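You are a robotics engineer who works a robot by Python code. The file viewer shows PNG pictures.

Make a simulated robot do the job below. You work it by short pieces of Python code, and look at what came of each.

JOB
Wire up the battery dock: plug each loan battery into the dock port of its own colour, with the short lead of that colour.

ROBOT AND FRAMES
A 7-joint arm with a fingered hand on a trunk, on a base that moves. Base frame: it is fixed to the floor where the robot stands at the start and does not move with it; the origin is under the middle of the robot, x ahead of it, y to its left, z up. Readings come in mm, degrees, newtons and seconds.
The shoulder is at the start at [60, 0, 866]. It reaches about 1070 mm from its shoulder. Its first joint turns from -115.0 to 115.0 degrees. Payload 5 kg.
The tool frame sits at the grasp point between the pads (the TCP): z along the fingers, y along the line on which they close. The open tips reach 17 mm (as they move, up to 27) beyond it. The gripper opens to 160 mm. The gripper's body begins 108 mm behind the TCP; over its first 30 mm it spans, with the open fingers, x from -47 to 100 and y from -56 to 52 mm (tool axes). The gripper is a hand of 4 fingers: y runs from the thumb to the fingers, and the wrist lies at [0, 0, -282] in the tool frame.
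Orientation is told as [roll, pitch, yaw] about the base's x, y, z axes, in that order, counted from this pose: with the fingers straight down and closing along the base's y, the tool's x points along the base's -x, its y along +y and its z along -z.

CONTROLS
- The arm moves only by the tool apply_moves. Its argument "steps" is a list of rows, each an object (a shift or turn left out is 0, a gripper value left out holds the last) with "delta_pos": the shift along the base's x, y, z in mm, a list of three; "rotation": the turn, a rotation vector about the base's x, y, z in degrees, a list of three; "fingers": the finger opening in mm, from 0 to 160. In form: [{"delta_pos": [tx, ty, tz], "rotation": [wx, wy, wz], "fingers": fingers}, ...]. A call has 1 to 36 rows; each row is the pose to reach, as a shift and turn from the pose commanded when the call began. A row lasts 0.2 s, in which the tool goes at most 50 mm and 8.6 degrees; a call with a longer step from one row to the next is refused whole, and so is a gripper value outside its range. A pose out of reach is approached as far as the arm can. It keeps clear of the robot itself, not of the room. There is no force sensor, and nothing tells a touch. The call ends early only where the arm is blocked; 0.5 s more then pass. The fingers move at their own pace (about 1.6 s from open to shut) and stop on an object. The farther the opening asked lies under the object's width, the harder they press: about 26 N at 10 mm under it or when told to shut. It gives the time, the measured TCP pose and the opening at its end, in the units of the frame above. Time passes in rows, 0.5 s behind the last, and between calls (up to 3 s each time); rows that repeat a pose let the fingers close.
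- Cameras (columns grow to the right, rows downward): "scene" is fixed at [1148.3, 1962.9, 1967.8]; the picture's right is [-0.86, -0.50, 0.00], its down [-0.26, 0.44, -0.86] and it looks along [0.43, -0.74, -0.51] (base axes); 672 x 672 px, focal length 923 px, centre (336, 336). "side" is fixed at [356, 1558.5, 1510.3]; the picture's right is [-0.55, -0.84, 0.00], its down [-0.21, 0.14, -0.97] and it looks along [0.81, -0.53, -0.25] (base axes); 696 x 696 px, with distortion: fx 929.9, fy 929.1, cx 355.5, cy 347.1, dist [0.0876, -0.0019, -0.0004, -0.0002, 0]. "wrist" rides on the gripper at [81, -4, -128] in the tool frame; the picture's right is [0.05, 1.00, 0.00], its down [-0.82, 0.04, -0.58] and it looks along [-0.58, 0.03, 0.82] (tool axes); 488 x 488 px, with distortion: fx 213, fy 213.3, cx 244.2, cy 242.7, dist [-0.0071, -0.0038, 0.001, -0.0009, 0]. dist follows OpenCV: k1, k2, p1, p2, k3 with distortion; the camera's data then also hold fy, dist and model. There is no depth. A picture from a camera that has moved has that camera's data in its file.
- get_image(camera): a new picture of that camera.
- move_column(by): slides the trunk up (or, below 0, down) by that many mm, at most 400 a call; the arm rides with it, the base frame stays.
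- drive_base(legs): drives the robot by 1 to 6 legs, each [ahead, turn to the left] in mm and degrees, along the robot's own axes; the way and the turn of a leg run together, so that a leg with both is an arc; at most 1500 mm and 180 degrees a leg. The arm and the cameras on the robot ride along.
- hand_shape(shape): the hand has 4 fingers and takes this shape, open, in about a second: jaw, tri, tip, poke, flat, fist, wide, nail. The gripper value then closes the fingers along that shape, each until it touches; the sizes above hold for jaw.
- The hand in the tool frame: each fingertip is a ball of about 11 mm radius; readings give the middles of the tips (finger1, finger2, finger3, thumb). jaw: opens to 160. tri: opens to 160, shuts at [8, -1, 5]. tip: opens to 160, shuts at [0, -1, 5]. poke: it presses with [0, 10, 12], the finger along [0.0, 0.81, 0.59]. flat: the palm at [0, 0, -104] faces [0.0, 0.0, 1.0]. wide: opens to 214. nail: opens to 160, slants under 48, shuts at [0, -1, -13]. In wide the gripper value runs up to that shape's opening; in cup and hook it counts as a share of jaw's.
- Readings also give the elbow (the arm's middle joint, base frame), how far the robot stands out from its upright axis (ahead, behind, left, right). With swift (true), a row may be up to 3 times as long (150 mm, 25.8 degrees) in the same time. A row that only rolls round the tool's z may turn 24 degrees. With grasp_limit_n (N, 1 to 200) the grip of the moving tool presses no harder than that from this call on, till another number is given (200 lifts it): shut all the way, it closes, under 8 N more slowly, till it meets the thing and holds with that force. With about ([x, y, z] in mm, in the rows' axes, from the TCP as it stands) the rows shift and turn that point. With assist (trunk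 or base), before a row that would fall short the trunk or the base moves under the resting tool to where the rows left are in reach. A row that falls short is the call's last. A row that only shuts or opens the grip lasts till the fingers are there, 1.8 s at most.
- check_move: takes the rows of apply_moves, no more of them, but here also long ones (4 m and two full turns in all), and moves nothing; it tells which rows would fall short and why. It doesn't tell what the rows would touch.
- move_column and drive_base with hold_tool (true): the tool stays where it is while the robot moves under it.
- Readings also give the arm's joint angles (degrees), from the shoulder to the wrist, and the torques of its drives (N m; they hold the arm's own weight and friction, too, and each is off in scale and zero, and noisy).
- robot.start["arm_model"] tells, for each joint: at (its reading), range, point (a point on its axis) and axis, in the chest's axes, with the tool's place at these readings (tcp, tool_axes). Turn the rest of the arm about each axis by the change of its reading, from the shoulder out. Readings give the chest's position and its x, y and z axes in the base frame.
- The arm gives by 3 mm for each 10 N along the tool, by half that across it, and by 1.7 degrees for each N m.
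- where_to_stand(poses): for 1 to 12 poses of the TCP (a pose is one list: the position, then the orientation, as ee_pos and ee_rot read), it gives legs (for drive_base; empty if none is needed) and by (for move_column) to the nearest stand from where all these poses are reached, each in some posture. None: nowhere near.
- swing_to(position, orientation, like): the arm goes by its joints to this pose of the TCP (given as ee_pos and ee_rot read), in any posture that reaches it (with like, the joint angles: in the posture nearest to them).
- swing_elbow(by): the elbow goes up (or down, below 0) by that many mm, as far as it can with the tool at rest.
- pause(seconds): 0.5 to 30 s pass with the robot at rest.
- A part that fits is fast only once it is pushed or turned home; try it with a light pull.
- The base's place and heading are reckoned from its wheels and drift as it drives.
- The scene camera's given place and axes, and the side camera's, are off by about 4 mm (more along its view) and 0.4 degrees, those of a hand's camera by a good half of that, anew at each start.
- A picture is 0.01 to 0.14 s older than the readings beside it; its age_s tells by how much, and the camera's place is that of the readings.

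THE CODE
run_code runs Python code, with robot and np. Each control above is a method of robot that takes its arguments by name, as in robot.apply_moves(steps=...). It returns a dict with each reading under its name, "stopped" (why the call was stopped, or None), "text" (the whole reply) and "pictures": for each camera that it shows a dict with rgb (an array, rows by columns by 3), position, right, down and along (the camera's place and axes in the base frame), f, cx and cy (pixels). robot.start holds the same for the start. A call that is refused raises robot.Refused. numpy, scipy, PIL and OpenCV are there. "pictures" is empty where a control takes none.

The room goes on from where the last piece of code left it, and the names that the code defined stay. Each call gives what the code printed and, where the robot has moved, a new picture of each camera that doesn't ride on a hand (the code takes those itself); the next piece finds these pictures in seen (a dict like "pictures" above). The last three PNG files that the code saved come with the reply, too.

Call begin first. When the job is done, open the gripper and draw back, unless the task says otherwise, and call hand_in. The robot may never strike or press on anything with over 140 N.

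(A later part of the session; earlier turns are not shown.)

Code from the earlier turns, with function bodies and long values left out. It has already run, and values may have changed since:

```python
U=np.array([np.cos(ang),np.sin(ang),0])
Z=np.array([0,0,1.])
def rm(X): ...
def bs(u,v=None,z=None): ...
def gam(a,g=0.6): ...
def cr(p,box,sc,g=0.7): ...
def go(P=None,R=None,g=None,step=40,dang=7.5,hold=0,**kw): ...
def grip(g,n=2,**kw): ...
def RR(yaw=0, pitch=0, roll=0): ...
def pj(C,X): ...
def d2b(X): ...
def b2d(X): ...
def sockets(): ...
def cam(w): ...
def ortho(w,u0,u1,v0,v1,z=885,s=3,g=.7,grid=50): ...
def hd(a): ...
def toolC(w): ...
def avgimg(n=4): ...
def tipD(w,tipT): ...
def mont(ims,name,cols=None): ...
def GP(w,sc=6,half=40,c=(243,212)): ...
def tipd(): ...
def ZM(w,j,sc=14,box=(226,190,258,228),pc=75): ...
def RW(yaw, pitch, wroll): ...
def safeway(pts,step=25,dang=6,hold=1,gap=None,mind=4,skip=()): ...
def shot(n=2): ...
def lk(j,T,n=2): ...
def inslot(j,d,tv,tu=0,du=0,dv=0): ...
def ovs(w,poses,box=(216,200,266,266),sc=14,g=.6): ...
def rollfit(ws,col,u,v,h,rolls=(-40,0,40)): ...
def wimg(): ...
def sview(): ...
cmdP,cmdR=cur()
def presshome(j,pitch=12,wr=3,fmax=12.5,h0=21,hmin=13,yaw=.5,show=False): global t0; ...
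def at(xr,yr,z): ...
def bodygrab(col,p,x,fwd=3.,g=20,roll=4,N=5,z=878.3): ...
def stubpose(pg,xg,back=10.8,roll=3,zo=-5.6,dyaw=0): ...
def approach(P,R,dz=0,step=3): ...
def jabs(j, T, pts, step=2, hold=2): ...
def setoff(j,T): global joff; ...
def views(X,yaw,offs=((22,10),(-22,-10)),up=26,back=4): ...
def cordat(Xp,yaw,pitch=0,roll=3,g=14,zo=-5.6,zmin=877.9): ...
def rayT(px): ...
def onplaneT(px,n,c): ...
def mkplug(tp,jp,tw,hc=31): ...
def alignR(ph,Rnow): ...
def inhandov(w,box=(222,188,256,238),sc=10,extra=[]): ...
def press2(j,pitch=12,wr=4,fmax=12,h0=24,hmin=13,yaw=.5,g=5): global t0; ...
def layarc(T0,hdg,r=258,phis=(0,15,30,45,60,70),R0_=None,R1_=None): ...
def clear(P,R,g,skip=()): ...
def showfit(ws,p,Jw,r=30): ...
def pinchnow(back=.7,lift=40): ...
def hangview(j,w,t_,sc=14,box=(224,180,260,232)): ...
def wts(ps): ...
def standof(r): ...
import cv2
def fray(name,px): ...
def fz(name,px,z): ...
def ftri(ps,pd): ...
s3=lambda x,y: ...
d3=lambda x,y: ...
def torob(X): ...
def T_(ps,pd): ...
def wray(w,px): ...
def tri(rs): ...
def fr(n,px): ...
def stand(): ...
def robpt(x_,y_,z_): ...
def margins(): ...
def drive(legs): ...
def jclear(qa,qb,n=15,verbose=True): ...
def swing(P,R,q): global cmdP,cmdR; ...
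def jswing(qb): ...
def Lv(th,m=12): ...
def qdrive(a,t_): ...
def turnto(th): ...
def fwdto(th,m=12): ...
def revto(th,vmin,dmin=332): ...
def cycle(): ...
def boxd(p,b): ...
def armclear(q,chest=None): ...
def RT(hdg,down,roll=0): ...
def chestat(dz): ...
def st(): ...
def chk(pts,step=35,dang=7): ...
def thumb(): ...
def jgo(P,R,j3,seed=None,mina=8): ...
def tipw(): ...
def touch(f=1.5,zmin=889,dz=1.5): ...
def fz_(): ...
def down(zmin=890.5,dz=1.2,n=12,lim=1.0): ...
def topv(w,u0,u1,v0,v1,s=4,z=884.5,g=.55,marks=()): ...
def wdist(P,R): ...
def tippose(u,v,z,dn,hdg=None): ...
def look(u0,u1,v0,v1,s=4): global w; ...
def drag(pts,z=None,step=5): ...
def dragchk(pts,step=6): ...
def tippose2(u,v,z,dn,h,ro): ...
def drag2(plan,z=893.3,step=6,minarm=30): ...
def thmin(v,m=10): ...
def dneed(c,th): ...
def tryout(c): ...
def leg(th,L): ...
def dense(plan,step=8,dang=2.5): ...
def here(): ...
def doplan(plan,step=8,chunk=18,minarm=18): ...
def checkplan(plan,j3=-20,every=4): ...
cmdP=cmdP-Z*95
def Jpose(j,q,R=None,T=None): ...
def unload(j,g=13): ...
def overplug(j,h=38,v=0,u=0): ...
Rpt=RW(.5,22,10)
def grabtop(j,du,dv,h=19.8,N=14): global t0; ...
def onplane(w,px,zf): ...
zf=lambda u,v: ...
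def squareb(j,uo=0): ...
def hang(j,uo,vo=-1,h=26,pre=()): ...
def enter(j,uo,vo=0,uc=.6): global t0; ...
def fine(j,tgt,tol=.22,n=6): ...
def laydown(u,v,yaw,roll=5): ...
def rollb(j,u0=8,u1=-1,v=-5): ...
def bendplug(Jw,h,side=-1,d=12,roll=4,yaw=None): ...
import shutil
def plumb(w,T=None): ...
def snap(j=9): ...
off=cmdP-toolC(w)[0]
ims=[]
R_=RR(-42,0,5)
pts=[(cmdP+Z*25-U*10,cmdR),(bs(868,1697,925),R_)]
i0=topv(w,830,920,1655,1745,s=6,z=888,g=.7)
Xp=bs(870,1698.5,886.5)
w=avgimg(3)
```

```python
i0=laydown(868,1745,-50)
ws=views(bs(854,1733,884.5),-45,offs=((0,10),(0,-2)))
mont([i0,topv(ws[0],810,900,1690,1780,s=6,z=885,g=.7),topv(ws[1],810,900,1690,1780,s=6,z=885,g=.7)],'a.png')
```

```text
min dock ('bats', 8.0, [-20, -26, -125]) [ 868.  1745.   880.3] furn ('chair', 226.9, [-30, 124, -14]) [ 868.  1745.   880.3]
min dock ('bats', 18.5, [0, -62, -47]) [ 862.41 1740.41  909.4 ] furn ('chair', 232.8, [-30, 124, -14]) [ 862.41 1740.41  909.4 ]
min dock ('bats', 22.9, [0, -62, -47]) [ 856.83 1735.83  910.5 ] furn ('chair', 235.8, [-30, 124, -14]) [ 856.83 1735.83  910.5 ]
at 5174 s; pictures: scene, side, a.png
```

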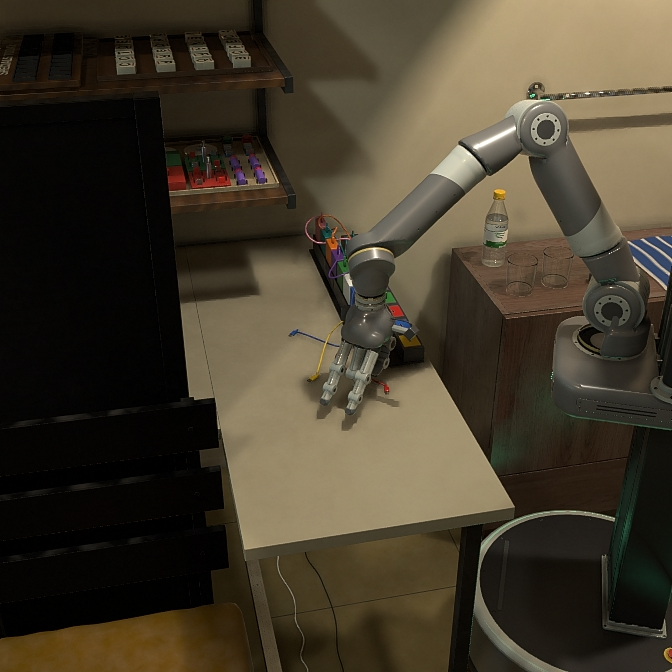

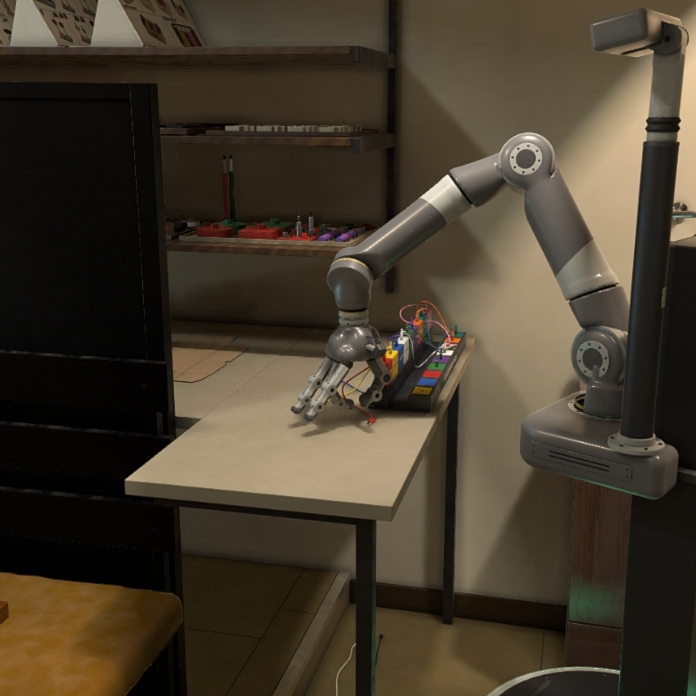

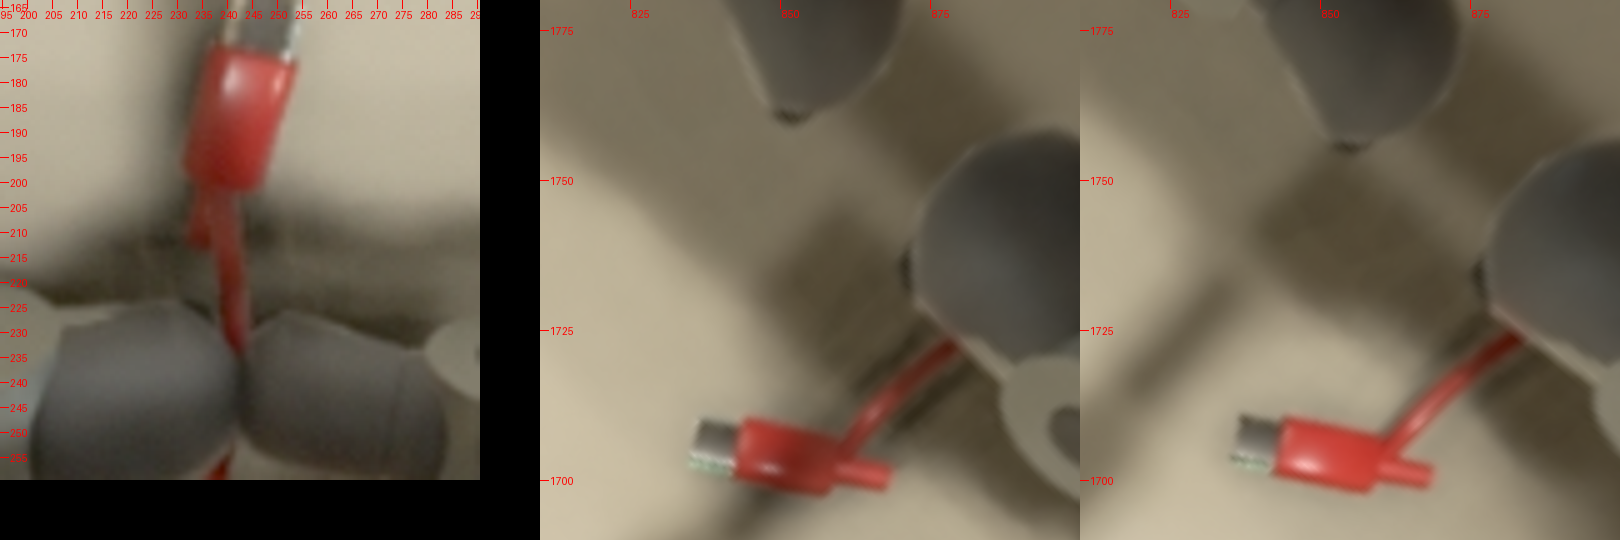

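```python
ws=views(bs(865,1709,884.5),-42,offs=((0,8),(0,0)))
p,x=rollfit(ws,'red',851,1704,168,rolls=(-15,0,15));Jw=p[0]-15.4*p[1][:,0];print(x,rm(Jw));showfit(ws,p,Jw);shutil.copy('a.png','b.png')
Xp=Jw+hd(47)*12.3;Xp[2]=884.8
w=cordat(Xp,-43,roll=4,g=20)
q=rm(Jw);mont([GP(w,9),ortho(w,q[0]-25,q[0]+35,q[1]-25,q[1]+35,z=885,s=12,grid=10)],'a.png')
```

```text
min dock ('bats', 20.4, [0, -62, -47]) [ 864.96 1717.94  910.5 ] furn ('chair', 243.2, [-30, 124, -14]) [ 859.54 1729.86  910.5 ]
min dock ('bats', 21.8, [0, -62, -47]) [ 867.68 1711.97  910.5 ] furn ('chair', 264.1, [-30, 124, -14]) [ 867.68 1711.97  910.5 ]
fit [ 851.25 1703.09  886.53  167.54    0.     23.33] 95.0
fit [ 851.23 1703.09  886.58  167.25   -0.     24.69] 93.7
fit [ 851.18 1703.1   886.59  167.31   -0.     24.88] 96.0
[ 851.18 1703.1   886.59  167.31   -0.     24.88] [ 858.69 1701.41  886.59]
min dock ('bats', 18.5, [-20, -26, -125]) [ 866.3  1710.34  894.79] furn ('chair', 264.5, [-30, 124, -14]) [ 867.22 1711.43  905.26]
min dock ('bats', 11.2, [-20, -26, -125]) [ 866.3  1710.34  883.79] furn ('chair', 265.5, [-30, 124, -14]) [ 866.3  1710.34  892.04]
[ 865.73 1711.24  879.63] pinch pt [-0.31 -1.24 -5.25] J [11.99 -1.11 -7.05]
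at 5180 s; pictures: scene, side, b.png, a.png
```

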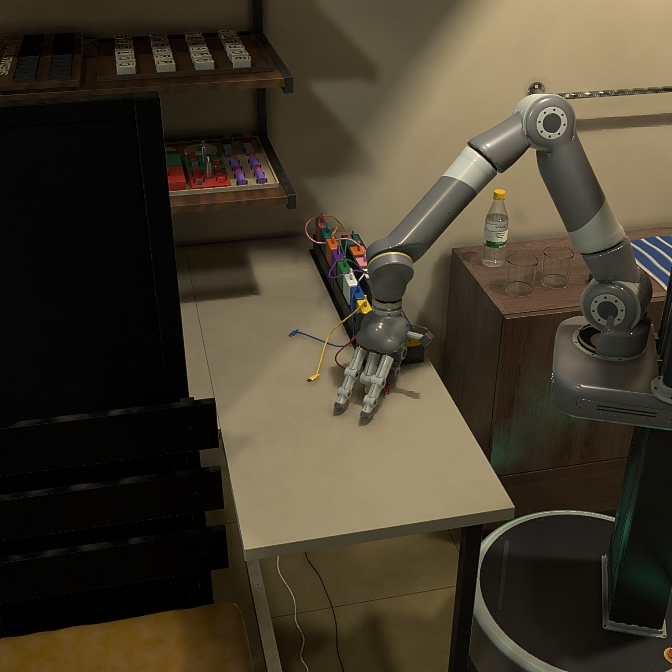

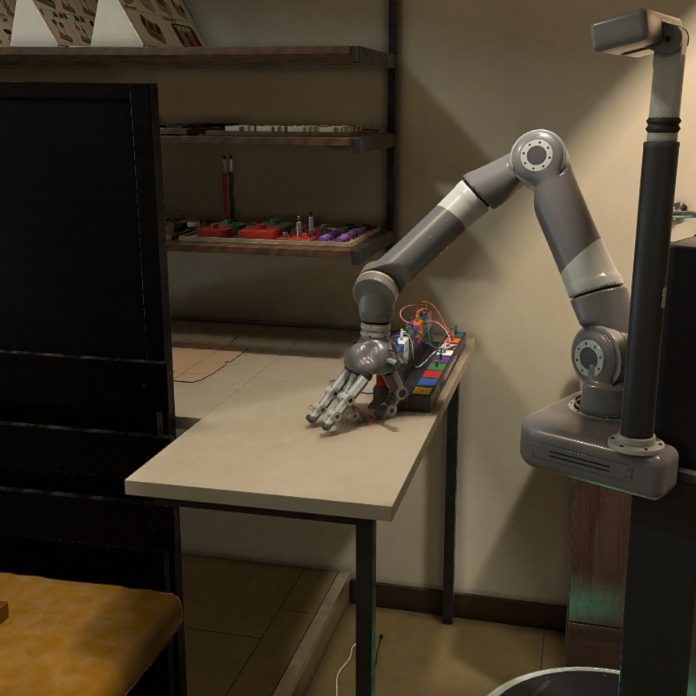

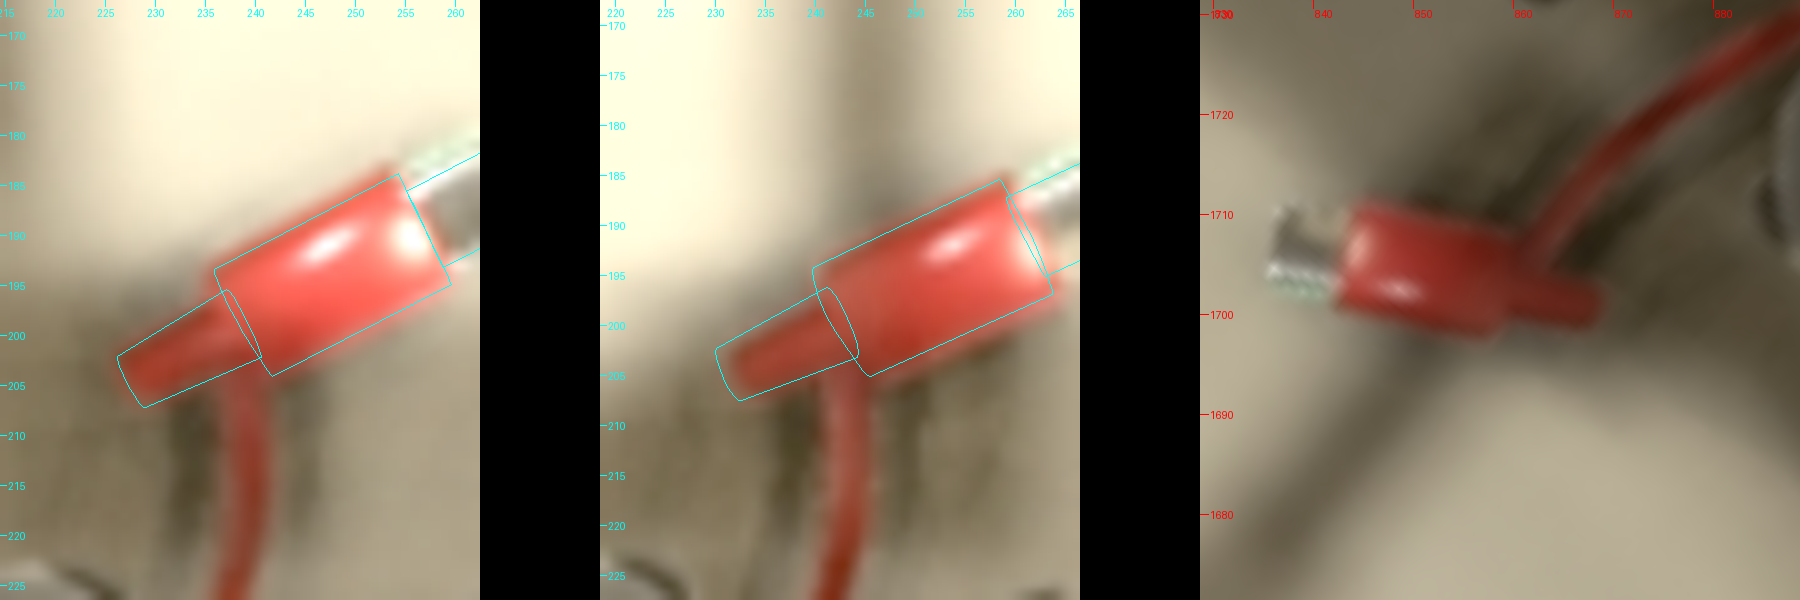

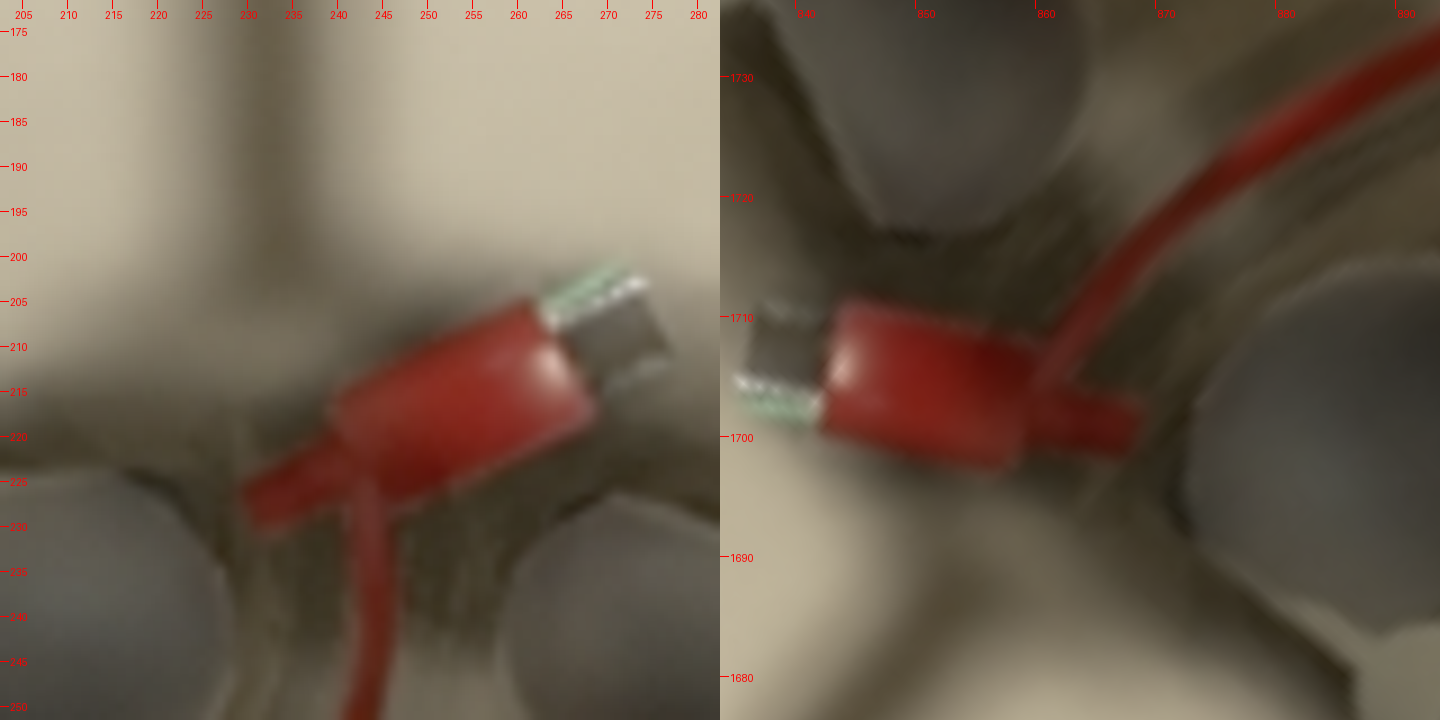

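```python
pinchnow(.4)
```

```text
shut 21.5
21.8
at 5186 s; pictures: scene, side, a.png
```

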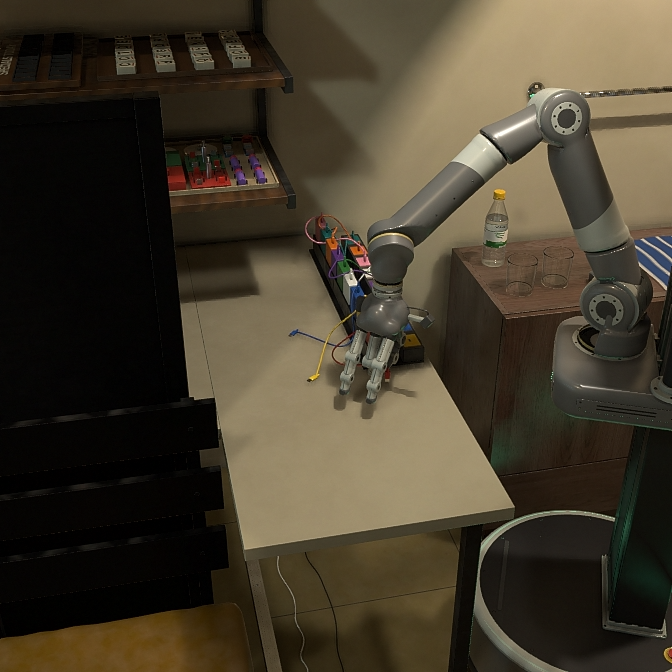

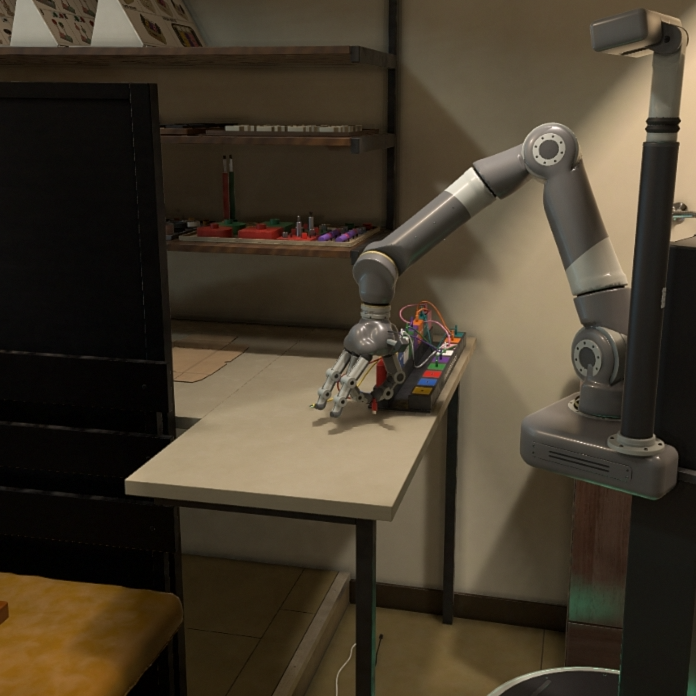

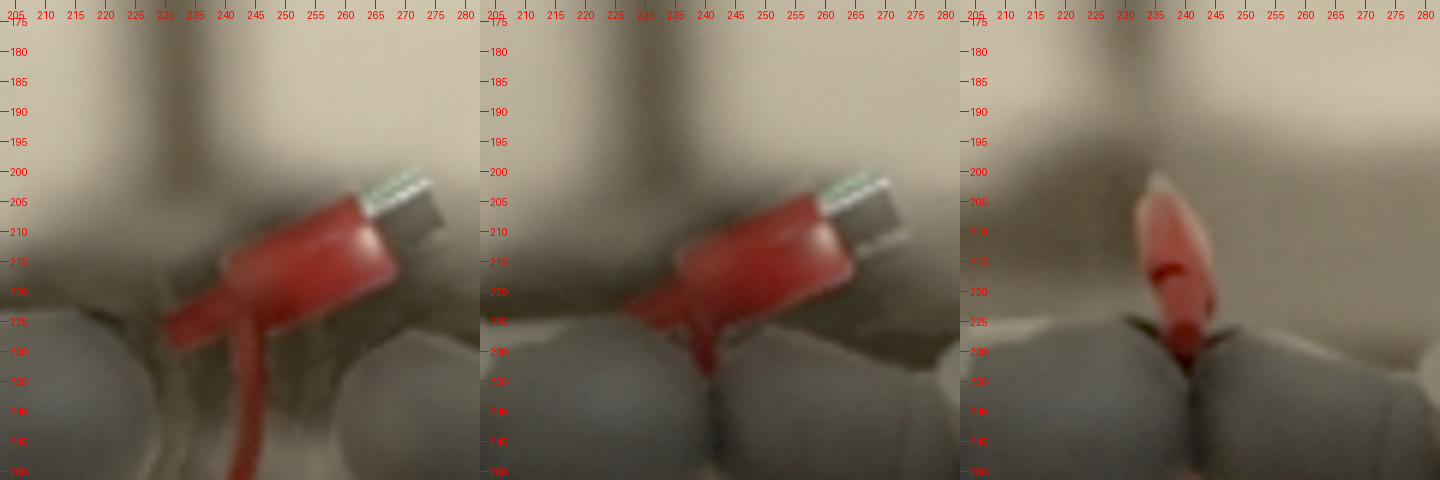

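```python
JT=np.array([12.6,-.5,-4.1]);j=2
pts=[(bs(868,1700,990),RR(-30,5,5)),(bs(900,1670,1030),RR(-8,12,7)),(bs(990,1650,1040),RR(0,16,8))]
print(chk(pts));safeway(pts,step=12,dang=4,hold=2);st();i0=GP(wimg())
pts=[Jpose(2,(-40,0,90),R=Rpt),Jpose(2,(0,-14,44),R=Rpt)]
if chk(pts):
    safeway(pts,step=10,dang=3,hold=4);st();setoff(2,JT)
w=shot(3);print(tipd());mont([i0,cr(w['rgb'],(205,165,285,245),8,.6),cv2.resize(gam(w['rgb'],.7),None,fx=1.3,fy=1.3)],'a.png')
```

```text
10 True 
True
min dock ('bats', 23.6, [0, -61, -47]) [ 866.52 1707.87  938.5 ] furn ('bracket', 230.2, [-20, -26, -125]) [ 990. 1650. 1040.]
[  42.5   -1.1   34.6  118.8    2.2   64.  -152.1] elbow [ 826. 1269. 1456.] arm (np.float64(173.3), 'wrist', 'cords') chest 1070.1
5 True 
min dock ('plug3', 29.3, [0, -33, -13]) [1104.92 1621.77  965.7 ] furn ('bracket', 206.2, [-52, 0, -137]) [1099.19 1623.72  972.27]
[  54.4   12.3   32.2  118.9    9.1   52.9 -166.8] elbow [ 919. 1282. 1438.] arm (np.float64(65.2), 'wrist', 'cords') chest 1070.2
joff [-0.46 -1.34  0.76] [  0.43 -12.67  43.27]
21.8
at 5195 s; pictures: scene, side, a.png
```

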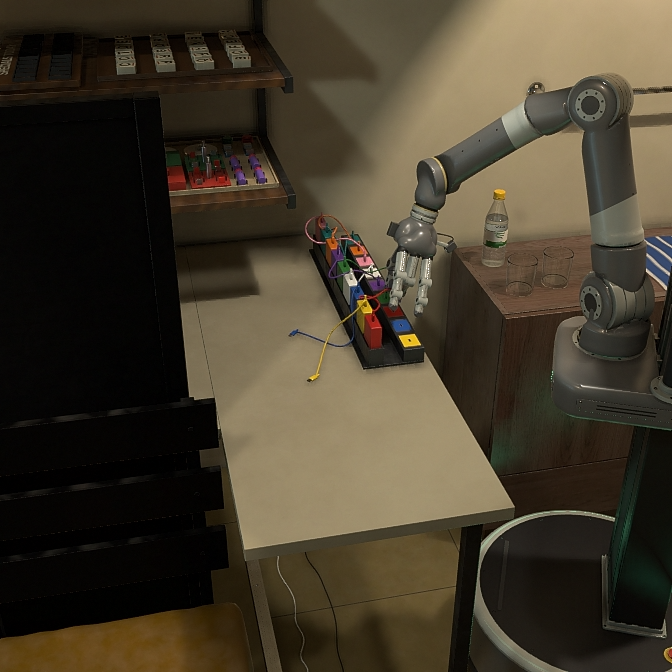

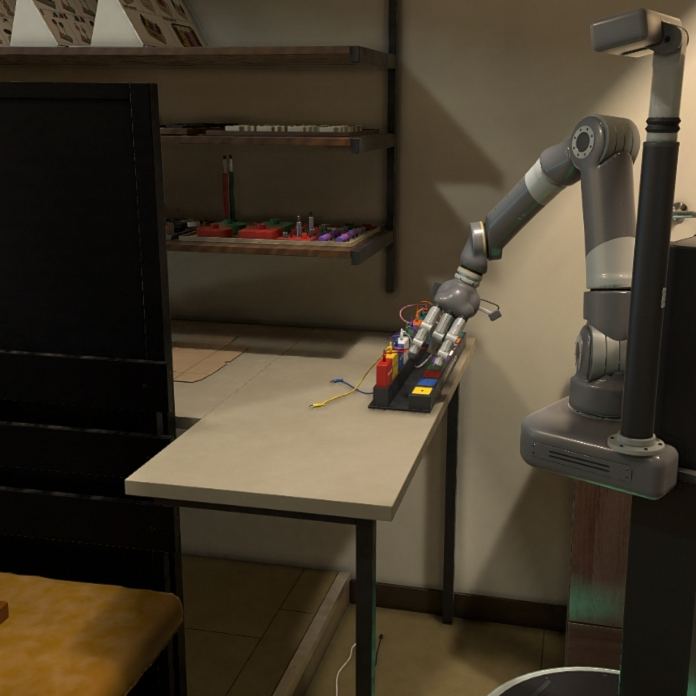

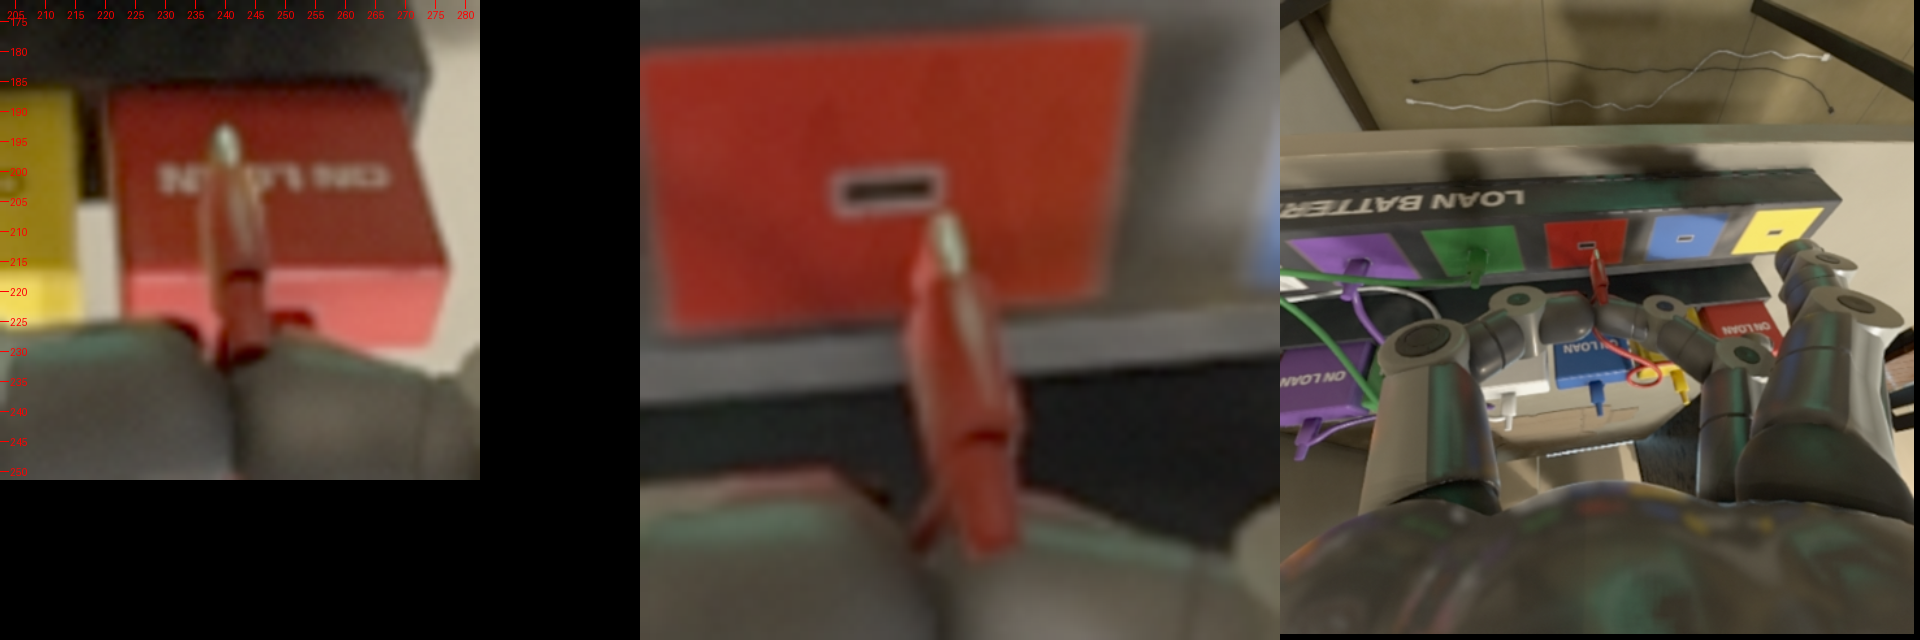

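```python
R_=RW(.5,22,6);P,_=Jpose(2,(4,-16,30),R=R_);safeway([(P+joff,R_)],step=3,dang=2,hold=3);setoff(2,JT);st()
B=(205,165,285,245);ims=[]
for pts in ([(6,-16,23.5),(6,-7,20.5),(6,4,17.5)],[(-4,5,17.5)],[(-14,5,17.5)],[(-10,1,21),(-6,-4,29)]):
    w,t_=jabs(2,JT,pts,step=1.8,hold=3);ims.append(cr(w['rgb'],B,6,.6));print(t_)
mont(ims,'a.png',4);print(tipd())
```

```text
min dock ('bar', 16.4, [30, 100, 4]) [1108.41 1618.47  952.43] furn ('bracket', 207.9, [-52, 0, -137]) [1105.62 1621.11  963.05]
joff [-0.35 -1.21  0.78] [  3.88 -16.13  29.96]
[  53.9   11.5   32.2  121.9   10.4   46.5 -166.2] elbow [ 914. 1279. 1441.] arm (np.float64(56.7), 'wrist', 'cords') chest 1070.2
[ 6.95  3.46 17.4 ]
[-3.33  5.25 17.79]
[-13.57   5.53  17.33]
[-5.56 -4.38 28.88]
20.8
at 5208 s; pictures: scene, side, a.png
```

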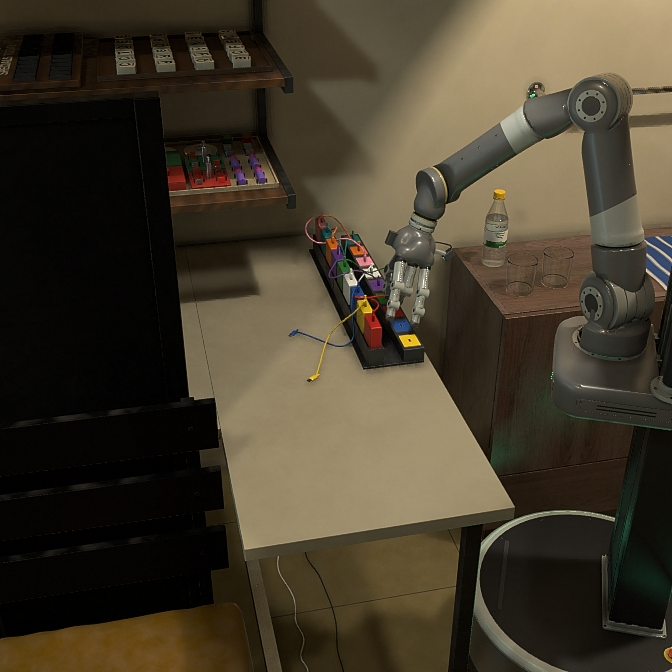

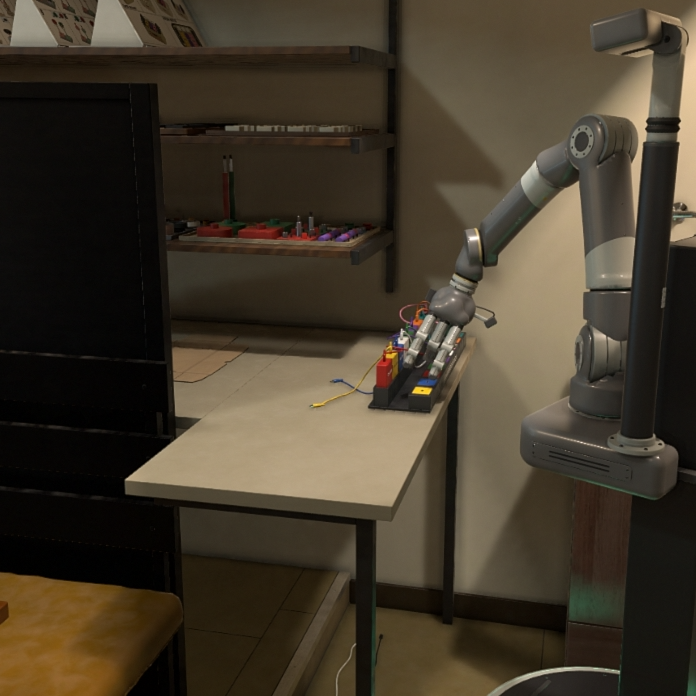

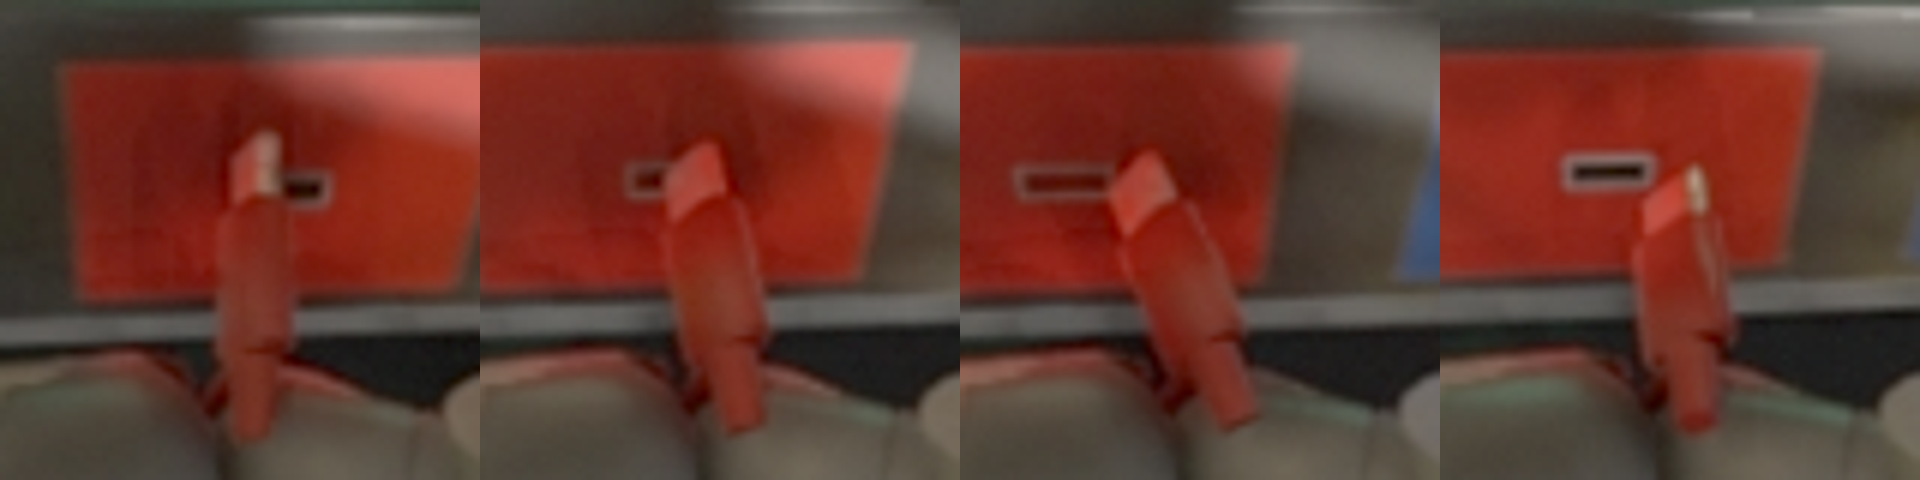

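```python
ims=[]
for pts in ([(3,-20,28),(3,-20,21)],[(3,-10,17),(3,0,14)],[(3,8,11.5)],[(3,13,10)]):
    w,t_=jabs(2,JT,pts,step=1.8,hold=3);ims.append(cr(w['rgb'],B,6,.6));print(t_,tipd())
mont(ims,'a.png',4)
```

```text
[  2.46 -19.58  20.71] 20.8
[ 3.52 -0.68 13.76] 20.8
[ 3.42  8.04 11.3 ] 21.5
[ 3.87 13.15  9.31] 21.5
at 5218 s; pictures: scene, side, a.png
```

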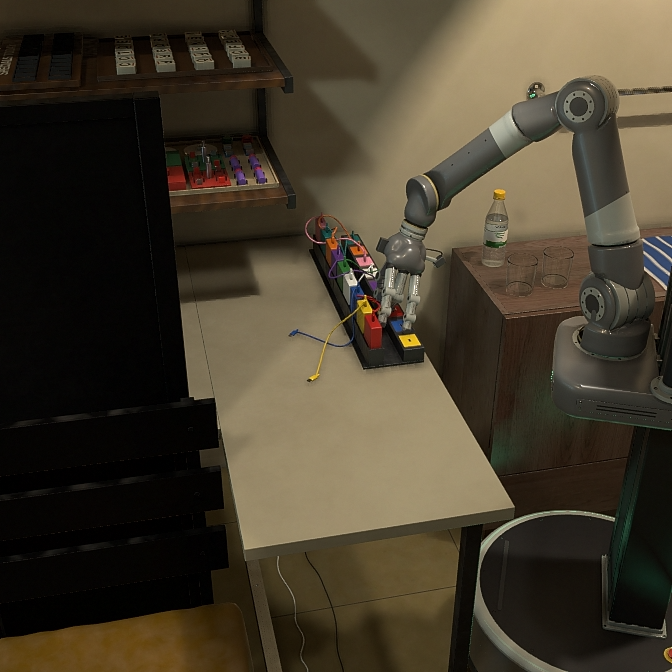

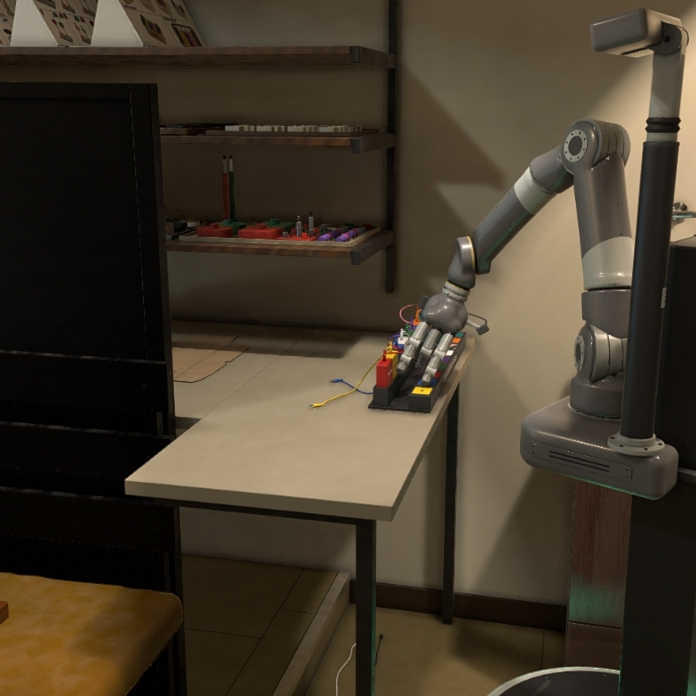

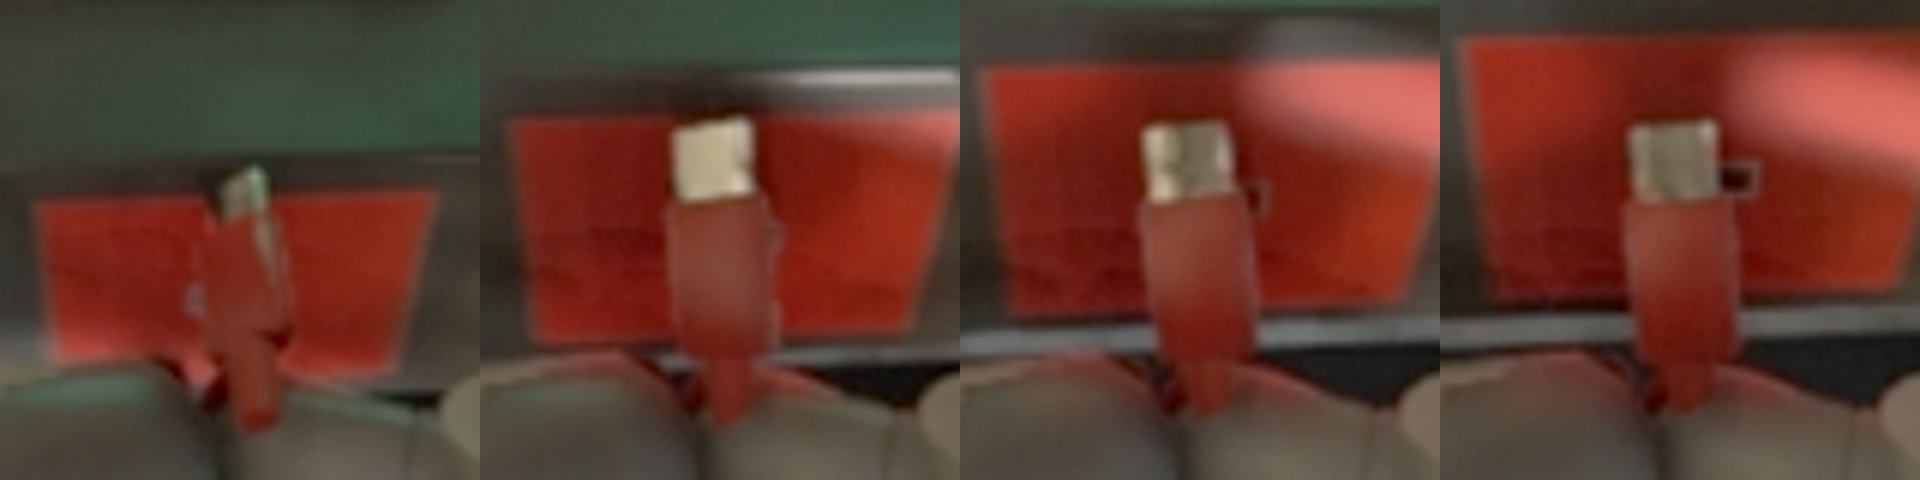

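```python
w=shot(4);C=cam(w);S=sockets()[2]
from scipy.optimize import least_squares
def plugpts(x):
    u_,v_,th,hdg=x;a=np.array([np.sin(np.radians(hdg))*np.sin(np.radians(th)),-np.cos(np.radians(hdg))*np.sin(np.radians(th)),-np.cos(np.radians(th))])
    tip=np.array([u_,v_,1.2*np.sin(np.radians(th))]);return [d2b(S+tip-a*d_) for d_ in (0,7.7,23.1)]
obs=np.array([[243.8,185.3],[244.6,198.0],[246.8,224.8]])
r=least_squares(lambda x:(np.array([pj(C,X) for X in plugpts(x)])-obs).ravel(),[4,-6,50,0]);print(r.x,r.fun)
J=plugpts(r.x)[2];Pm,Rm=toolC(w);print('J dock',b2d(J)-S,'J tool',Rm.T@(J-Pm))
a=plugpts(r.x)[0]-J;a/=np.linalg.norm(a);b=U-a*(a@U);b/=np.linalg.norm(b)
mont([ovs(w,[(J+a*15.4,np.c_[a,b,np.cross(a,b)])],box=(222,176,270,240),sc=11,g=.6),ZM(w,2,11,(222,176,270,240),pc=85)],'a.png')
```

```text
[ 3.9  -8.37 36.53  3.81] [-0.05  0.29  0.14  0.46 -0.11 -0.91]
J dock [ 2.99  5.36 19.28] J tool [ 16.12   1.41 -16.12]
at 5218 s; pictures: a.png
```

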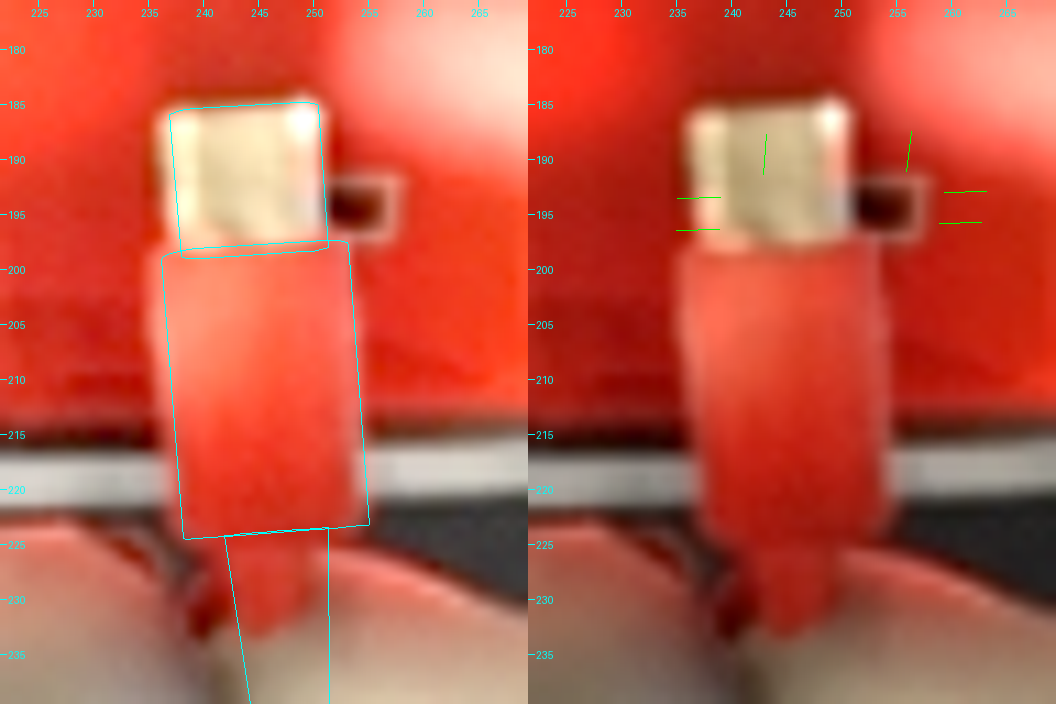

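```python
JT=np.array([13.5,1.5,-8.8]);w,t_=lk(2,JT);print(t_)
w,t_=jabs(2,JT,[(t_[0]-1,5,18.5),(1,-3,22.5),(0,-4,27)],step=1.2,hold=5);w=shot(4);t_=tipD(w,JT)-sockets()[2];print(t_)
mont([ZM(w,2,11,(224,180,266,238),pc=85),ovs(w,[inslot(2,23.1-t_[2],0,0,du=t_[0],dv=t_[1])],box=(224,180,266,238),sc=11,g=.6)],'a.png');print(tipd())
```

```text
[ 2.31 10.54 13.51]
[ 1.2  -3.4  27.33]
20.3
at 5223 s; pictures: scene, side, a.png
```

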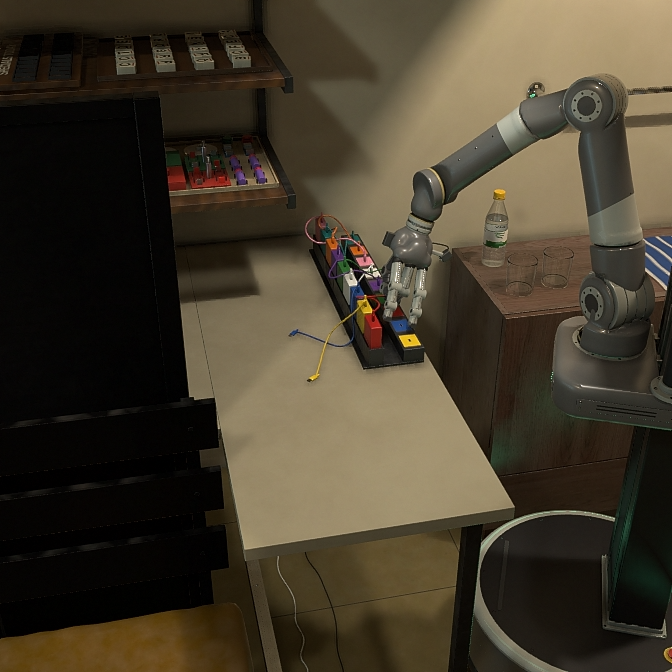

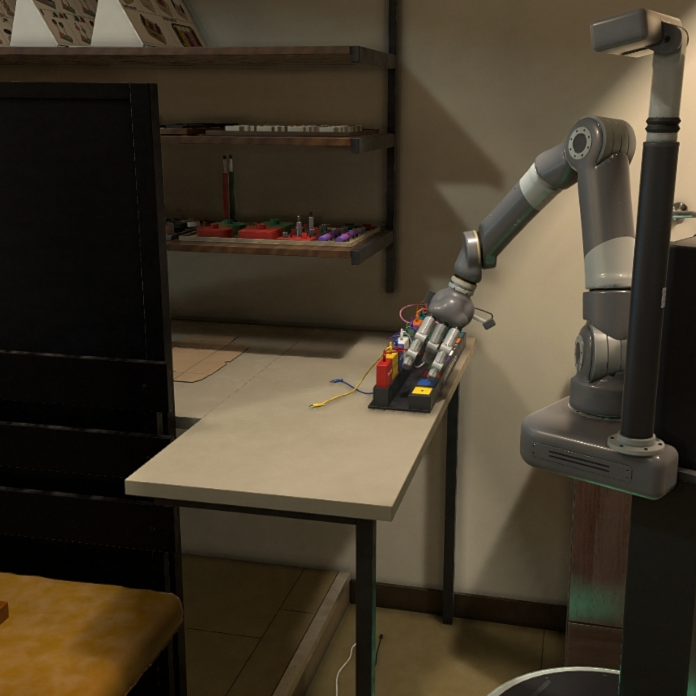

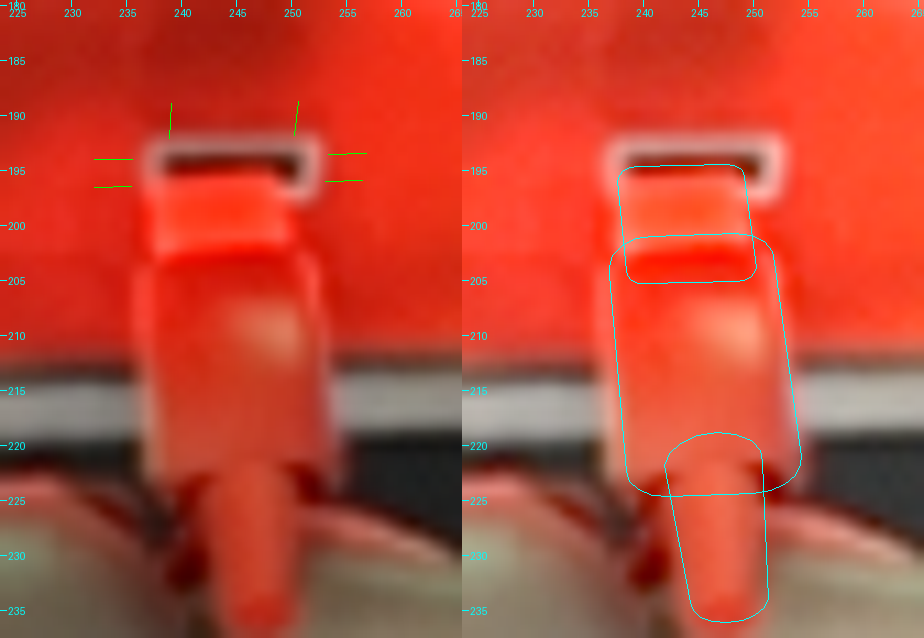

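```python
ims=[];jabs(2,JT,[(0,-12,27)],step=1.5,hold=2)
for v_,h_ in ((-11,25),(-9.5,23),(-8,21),(-6.5,19),(-5,17),(-3.5,15)):
    w,t_=jabs(2,JT,[(0,v_,h_)],step=1.2,hold=3);print(t_,tipd());ims.append(ZM(w,2,8,(226,180,266,240),pc=85))
mont(ims,'a.png')
```

```text
[  0.94 -10.43  24.7 ] 20.3
[ 0.5  -9.57 22.78] 20.3
[ 0.62 -8.42 21.5 ] 20.3
[ 0.32 -6.59 19.42] 20.3
[ 0.81 -5.51 17.66] 20.3
[ 0.45 -3.15 15.43] 20.3
at 5233 s; pictures: scene, side, a.png
```

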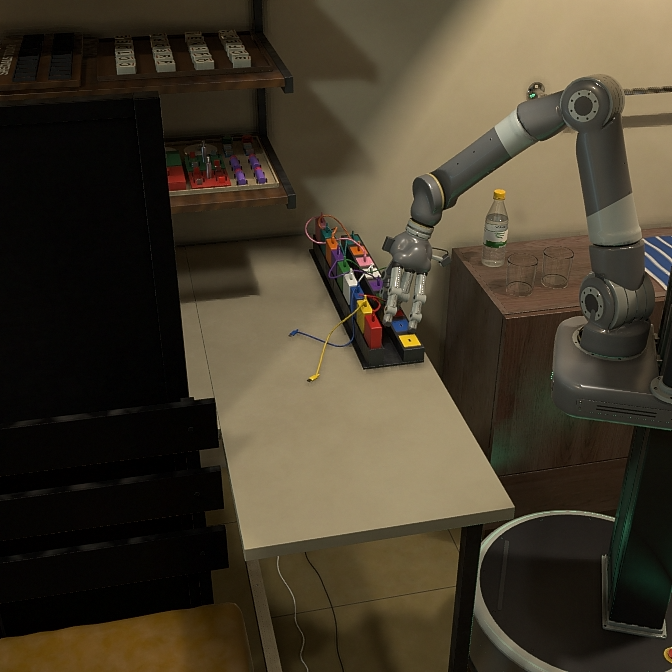

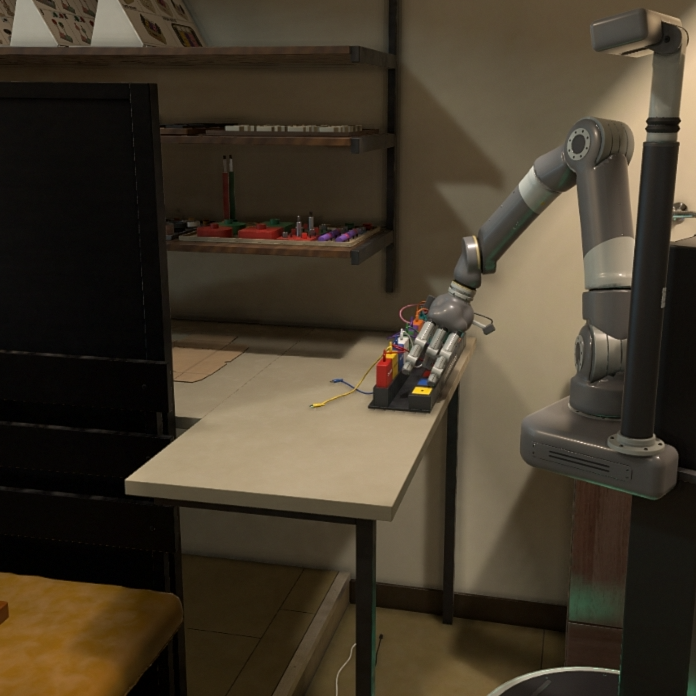

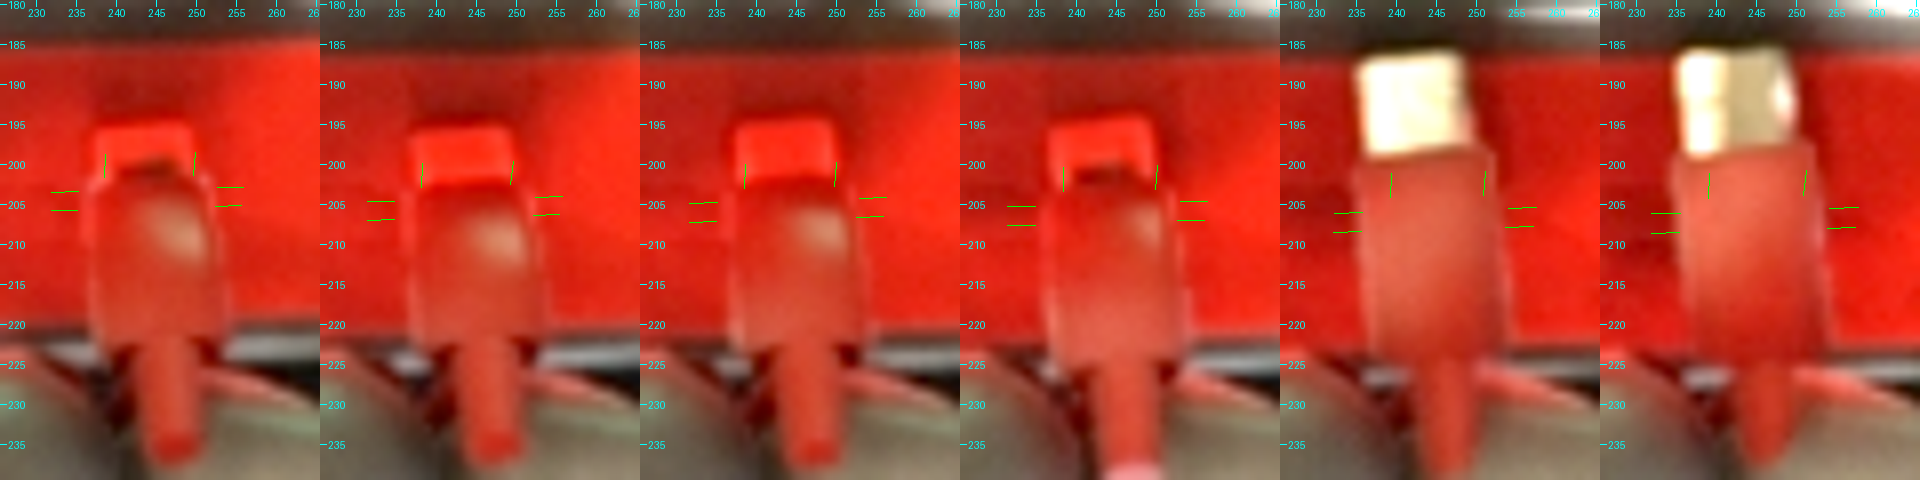

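```python
JT=np.array([14.2,1.1,-11.5]);w,t_=lk(2,JT);print(t_)
w,t_=jabs(2,JT,[(0,-9,21),(0,-13,23.5),(0,-10,27)],step=1.2,hold=2)
mont(hang(2,-.5,-1,26),'a.png');print(tipd())
```

```text
[ 1.06 -4.81 17.62]
[ 0.41 -1.09 26.1 ]
20.3
at 5239 s; pictures: scene, side, a.png
```

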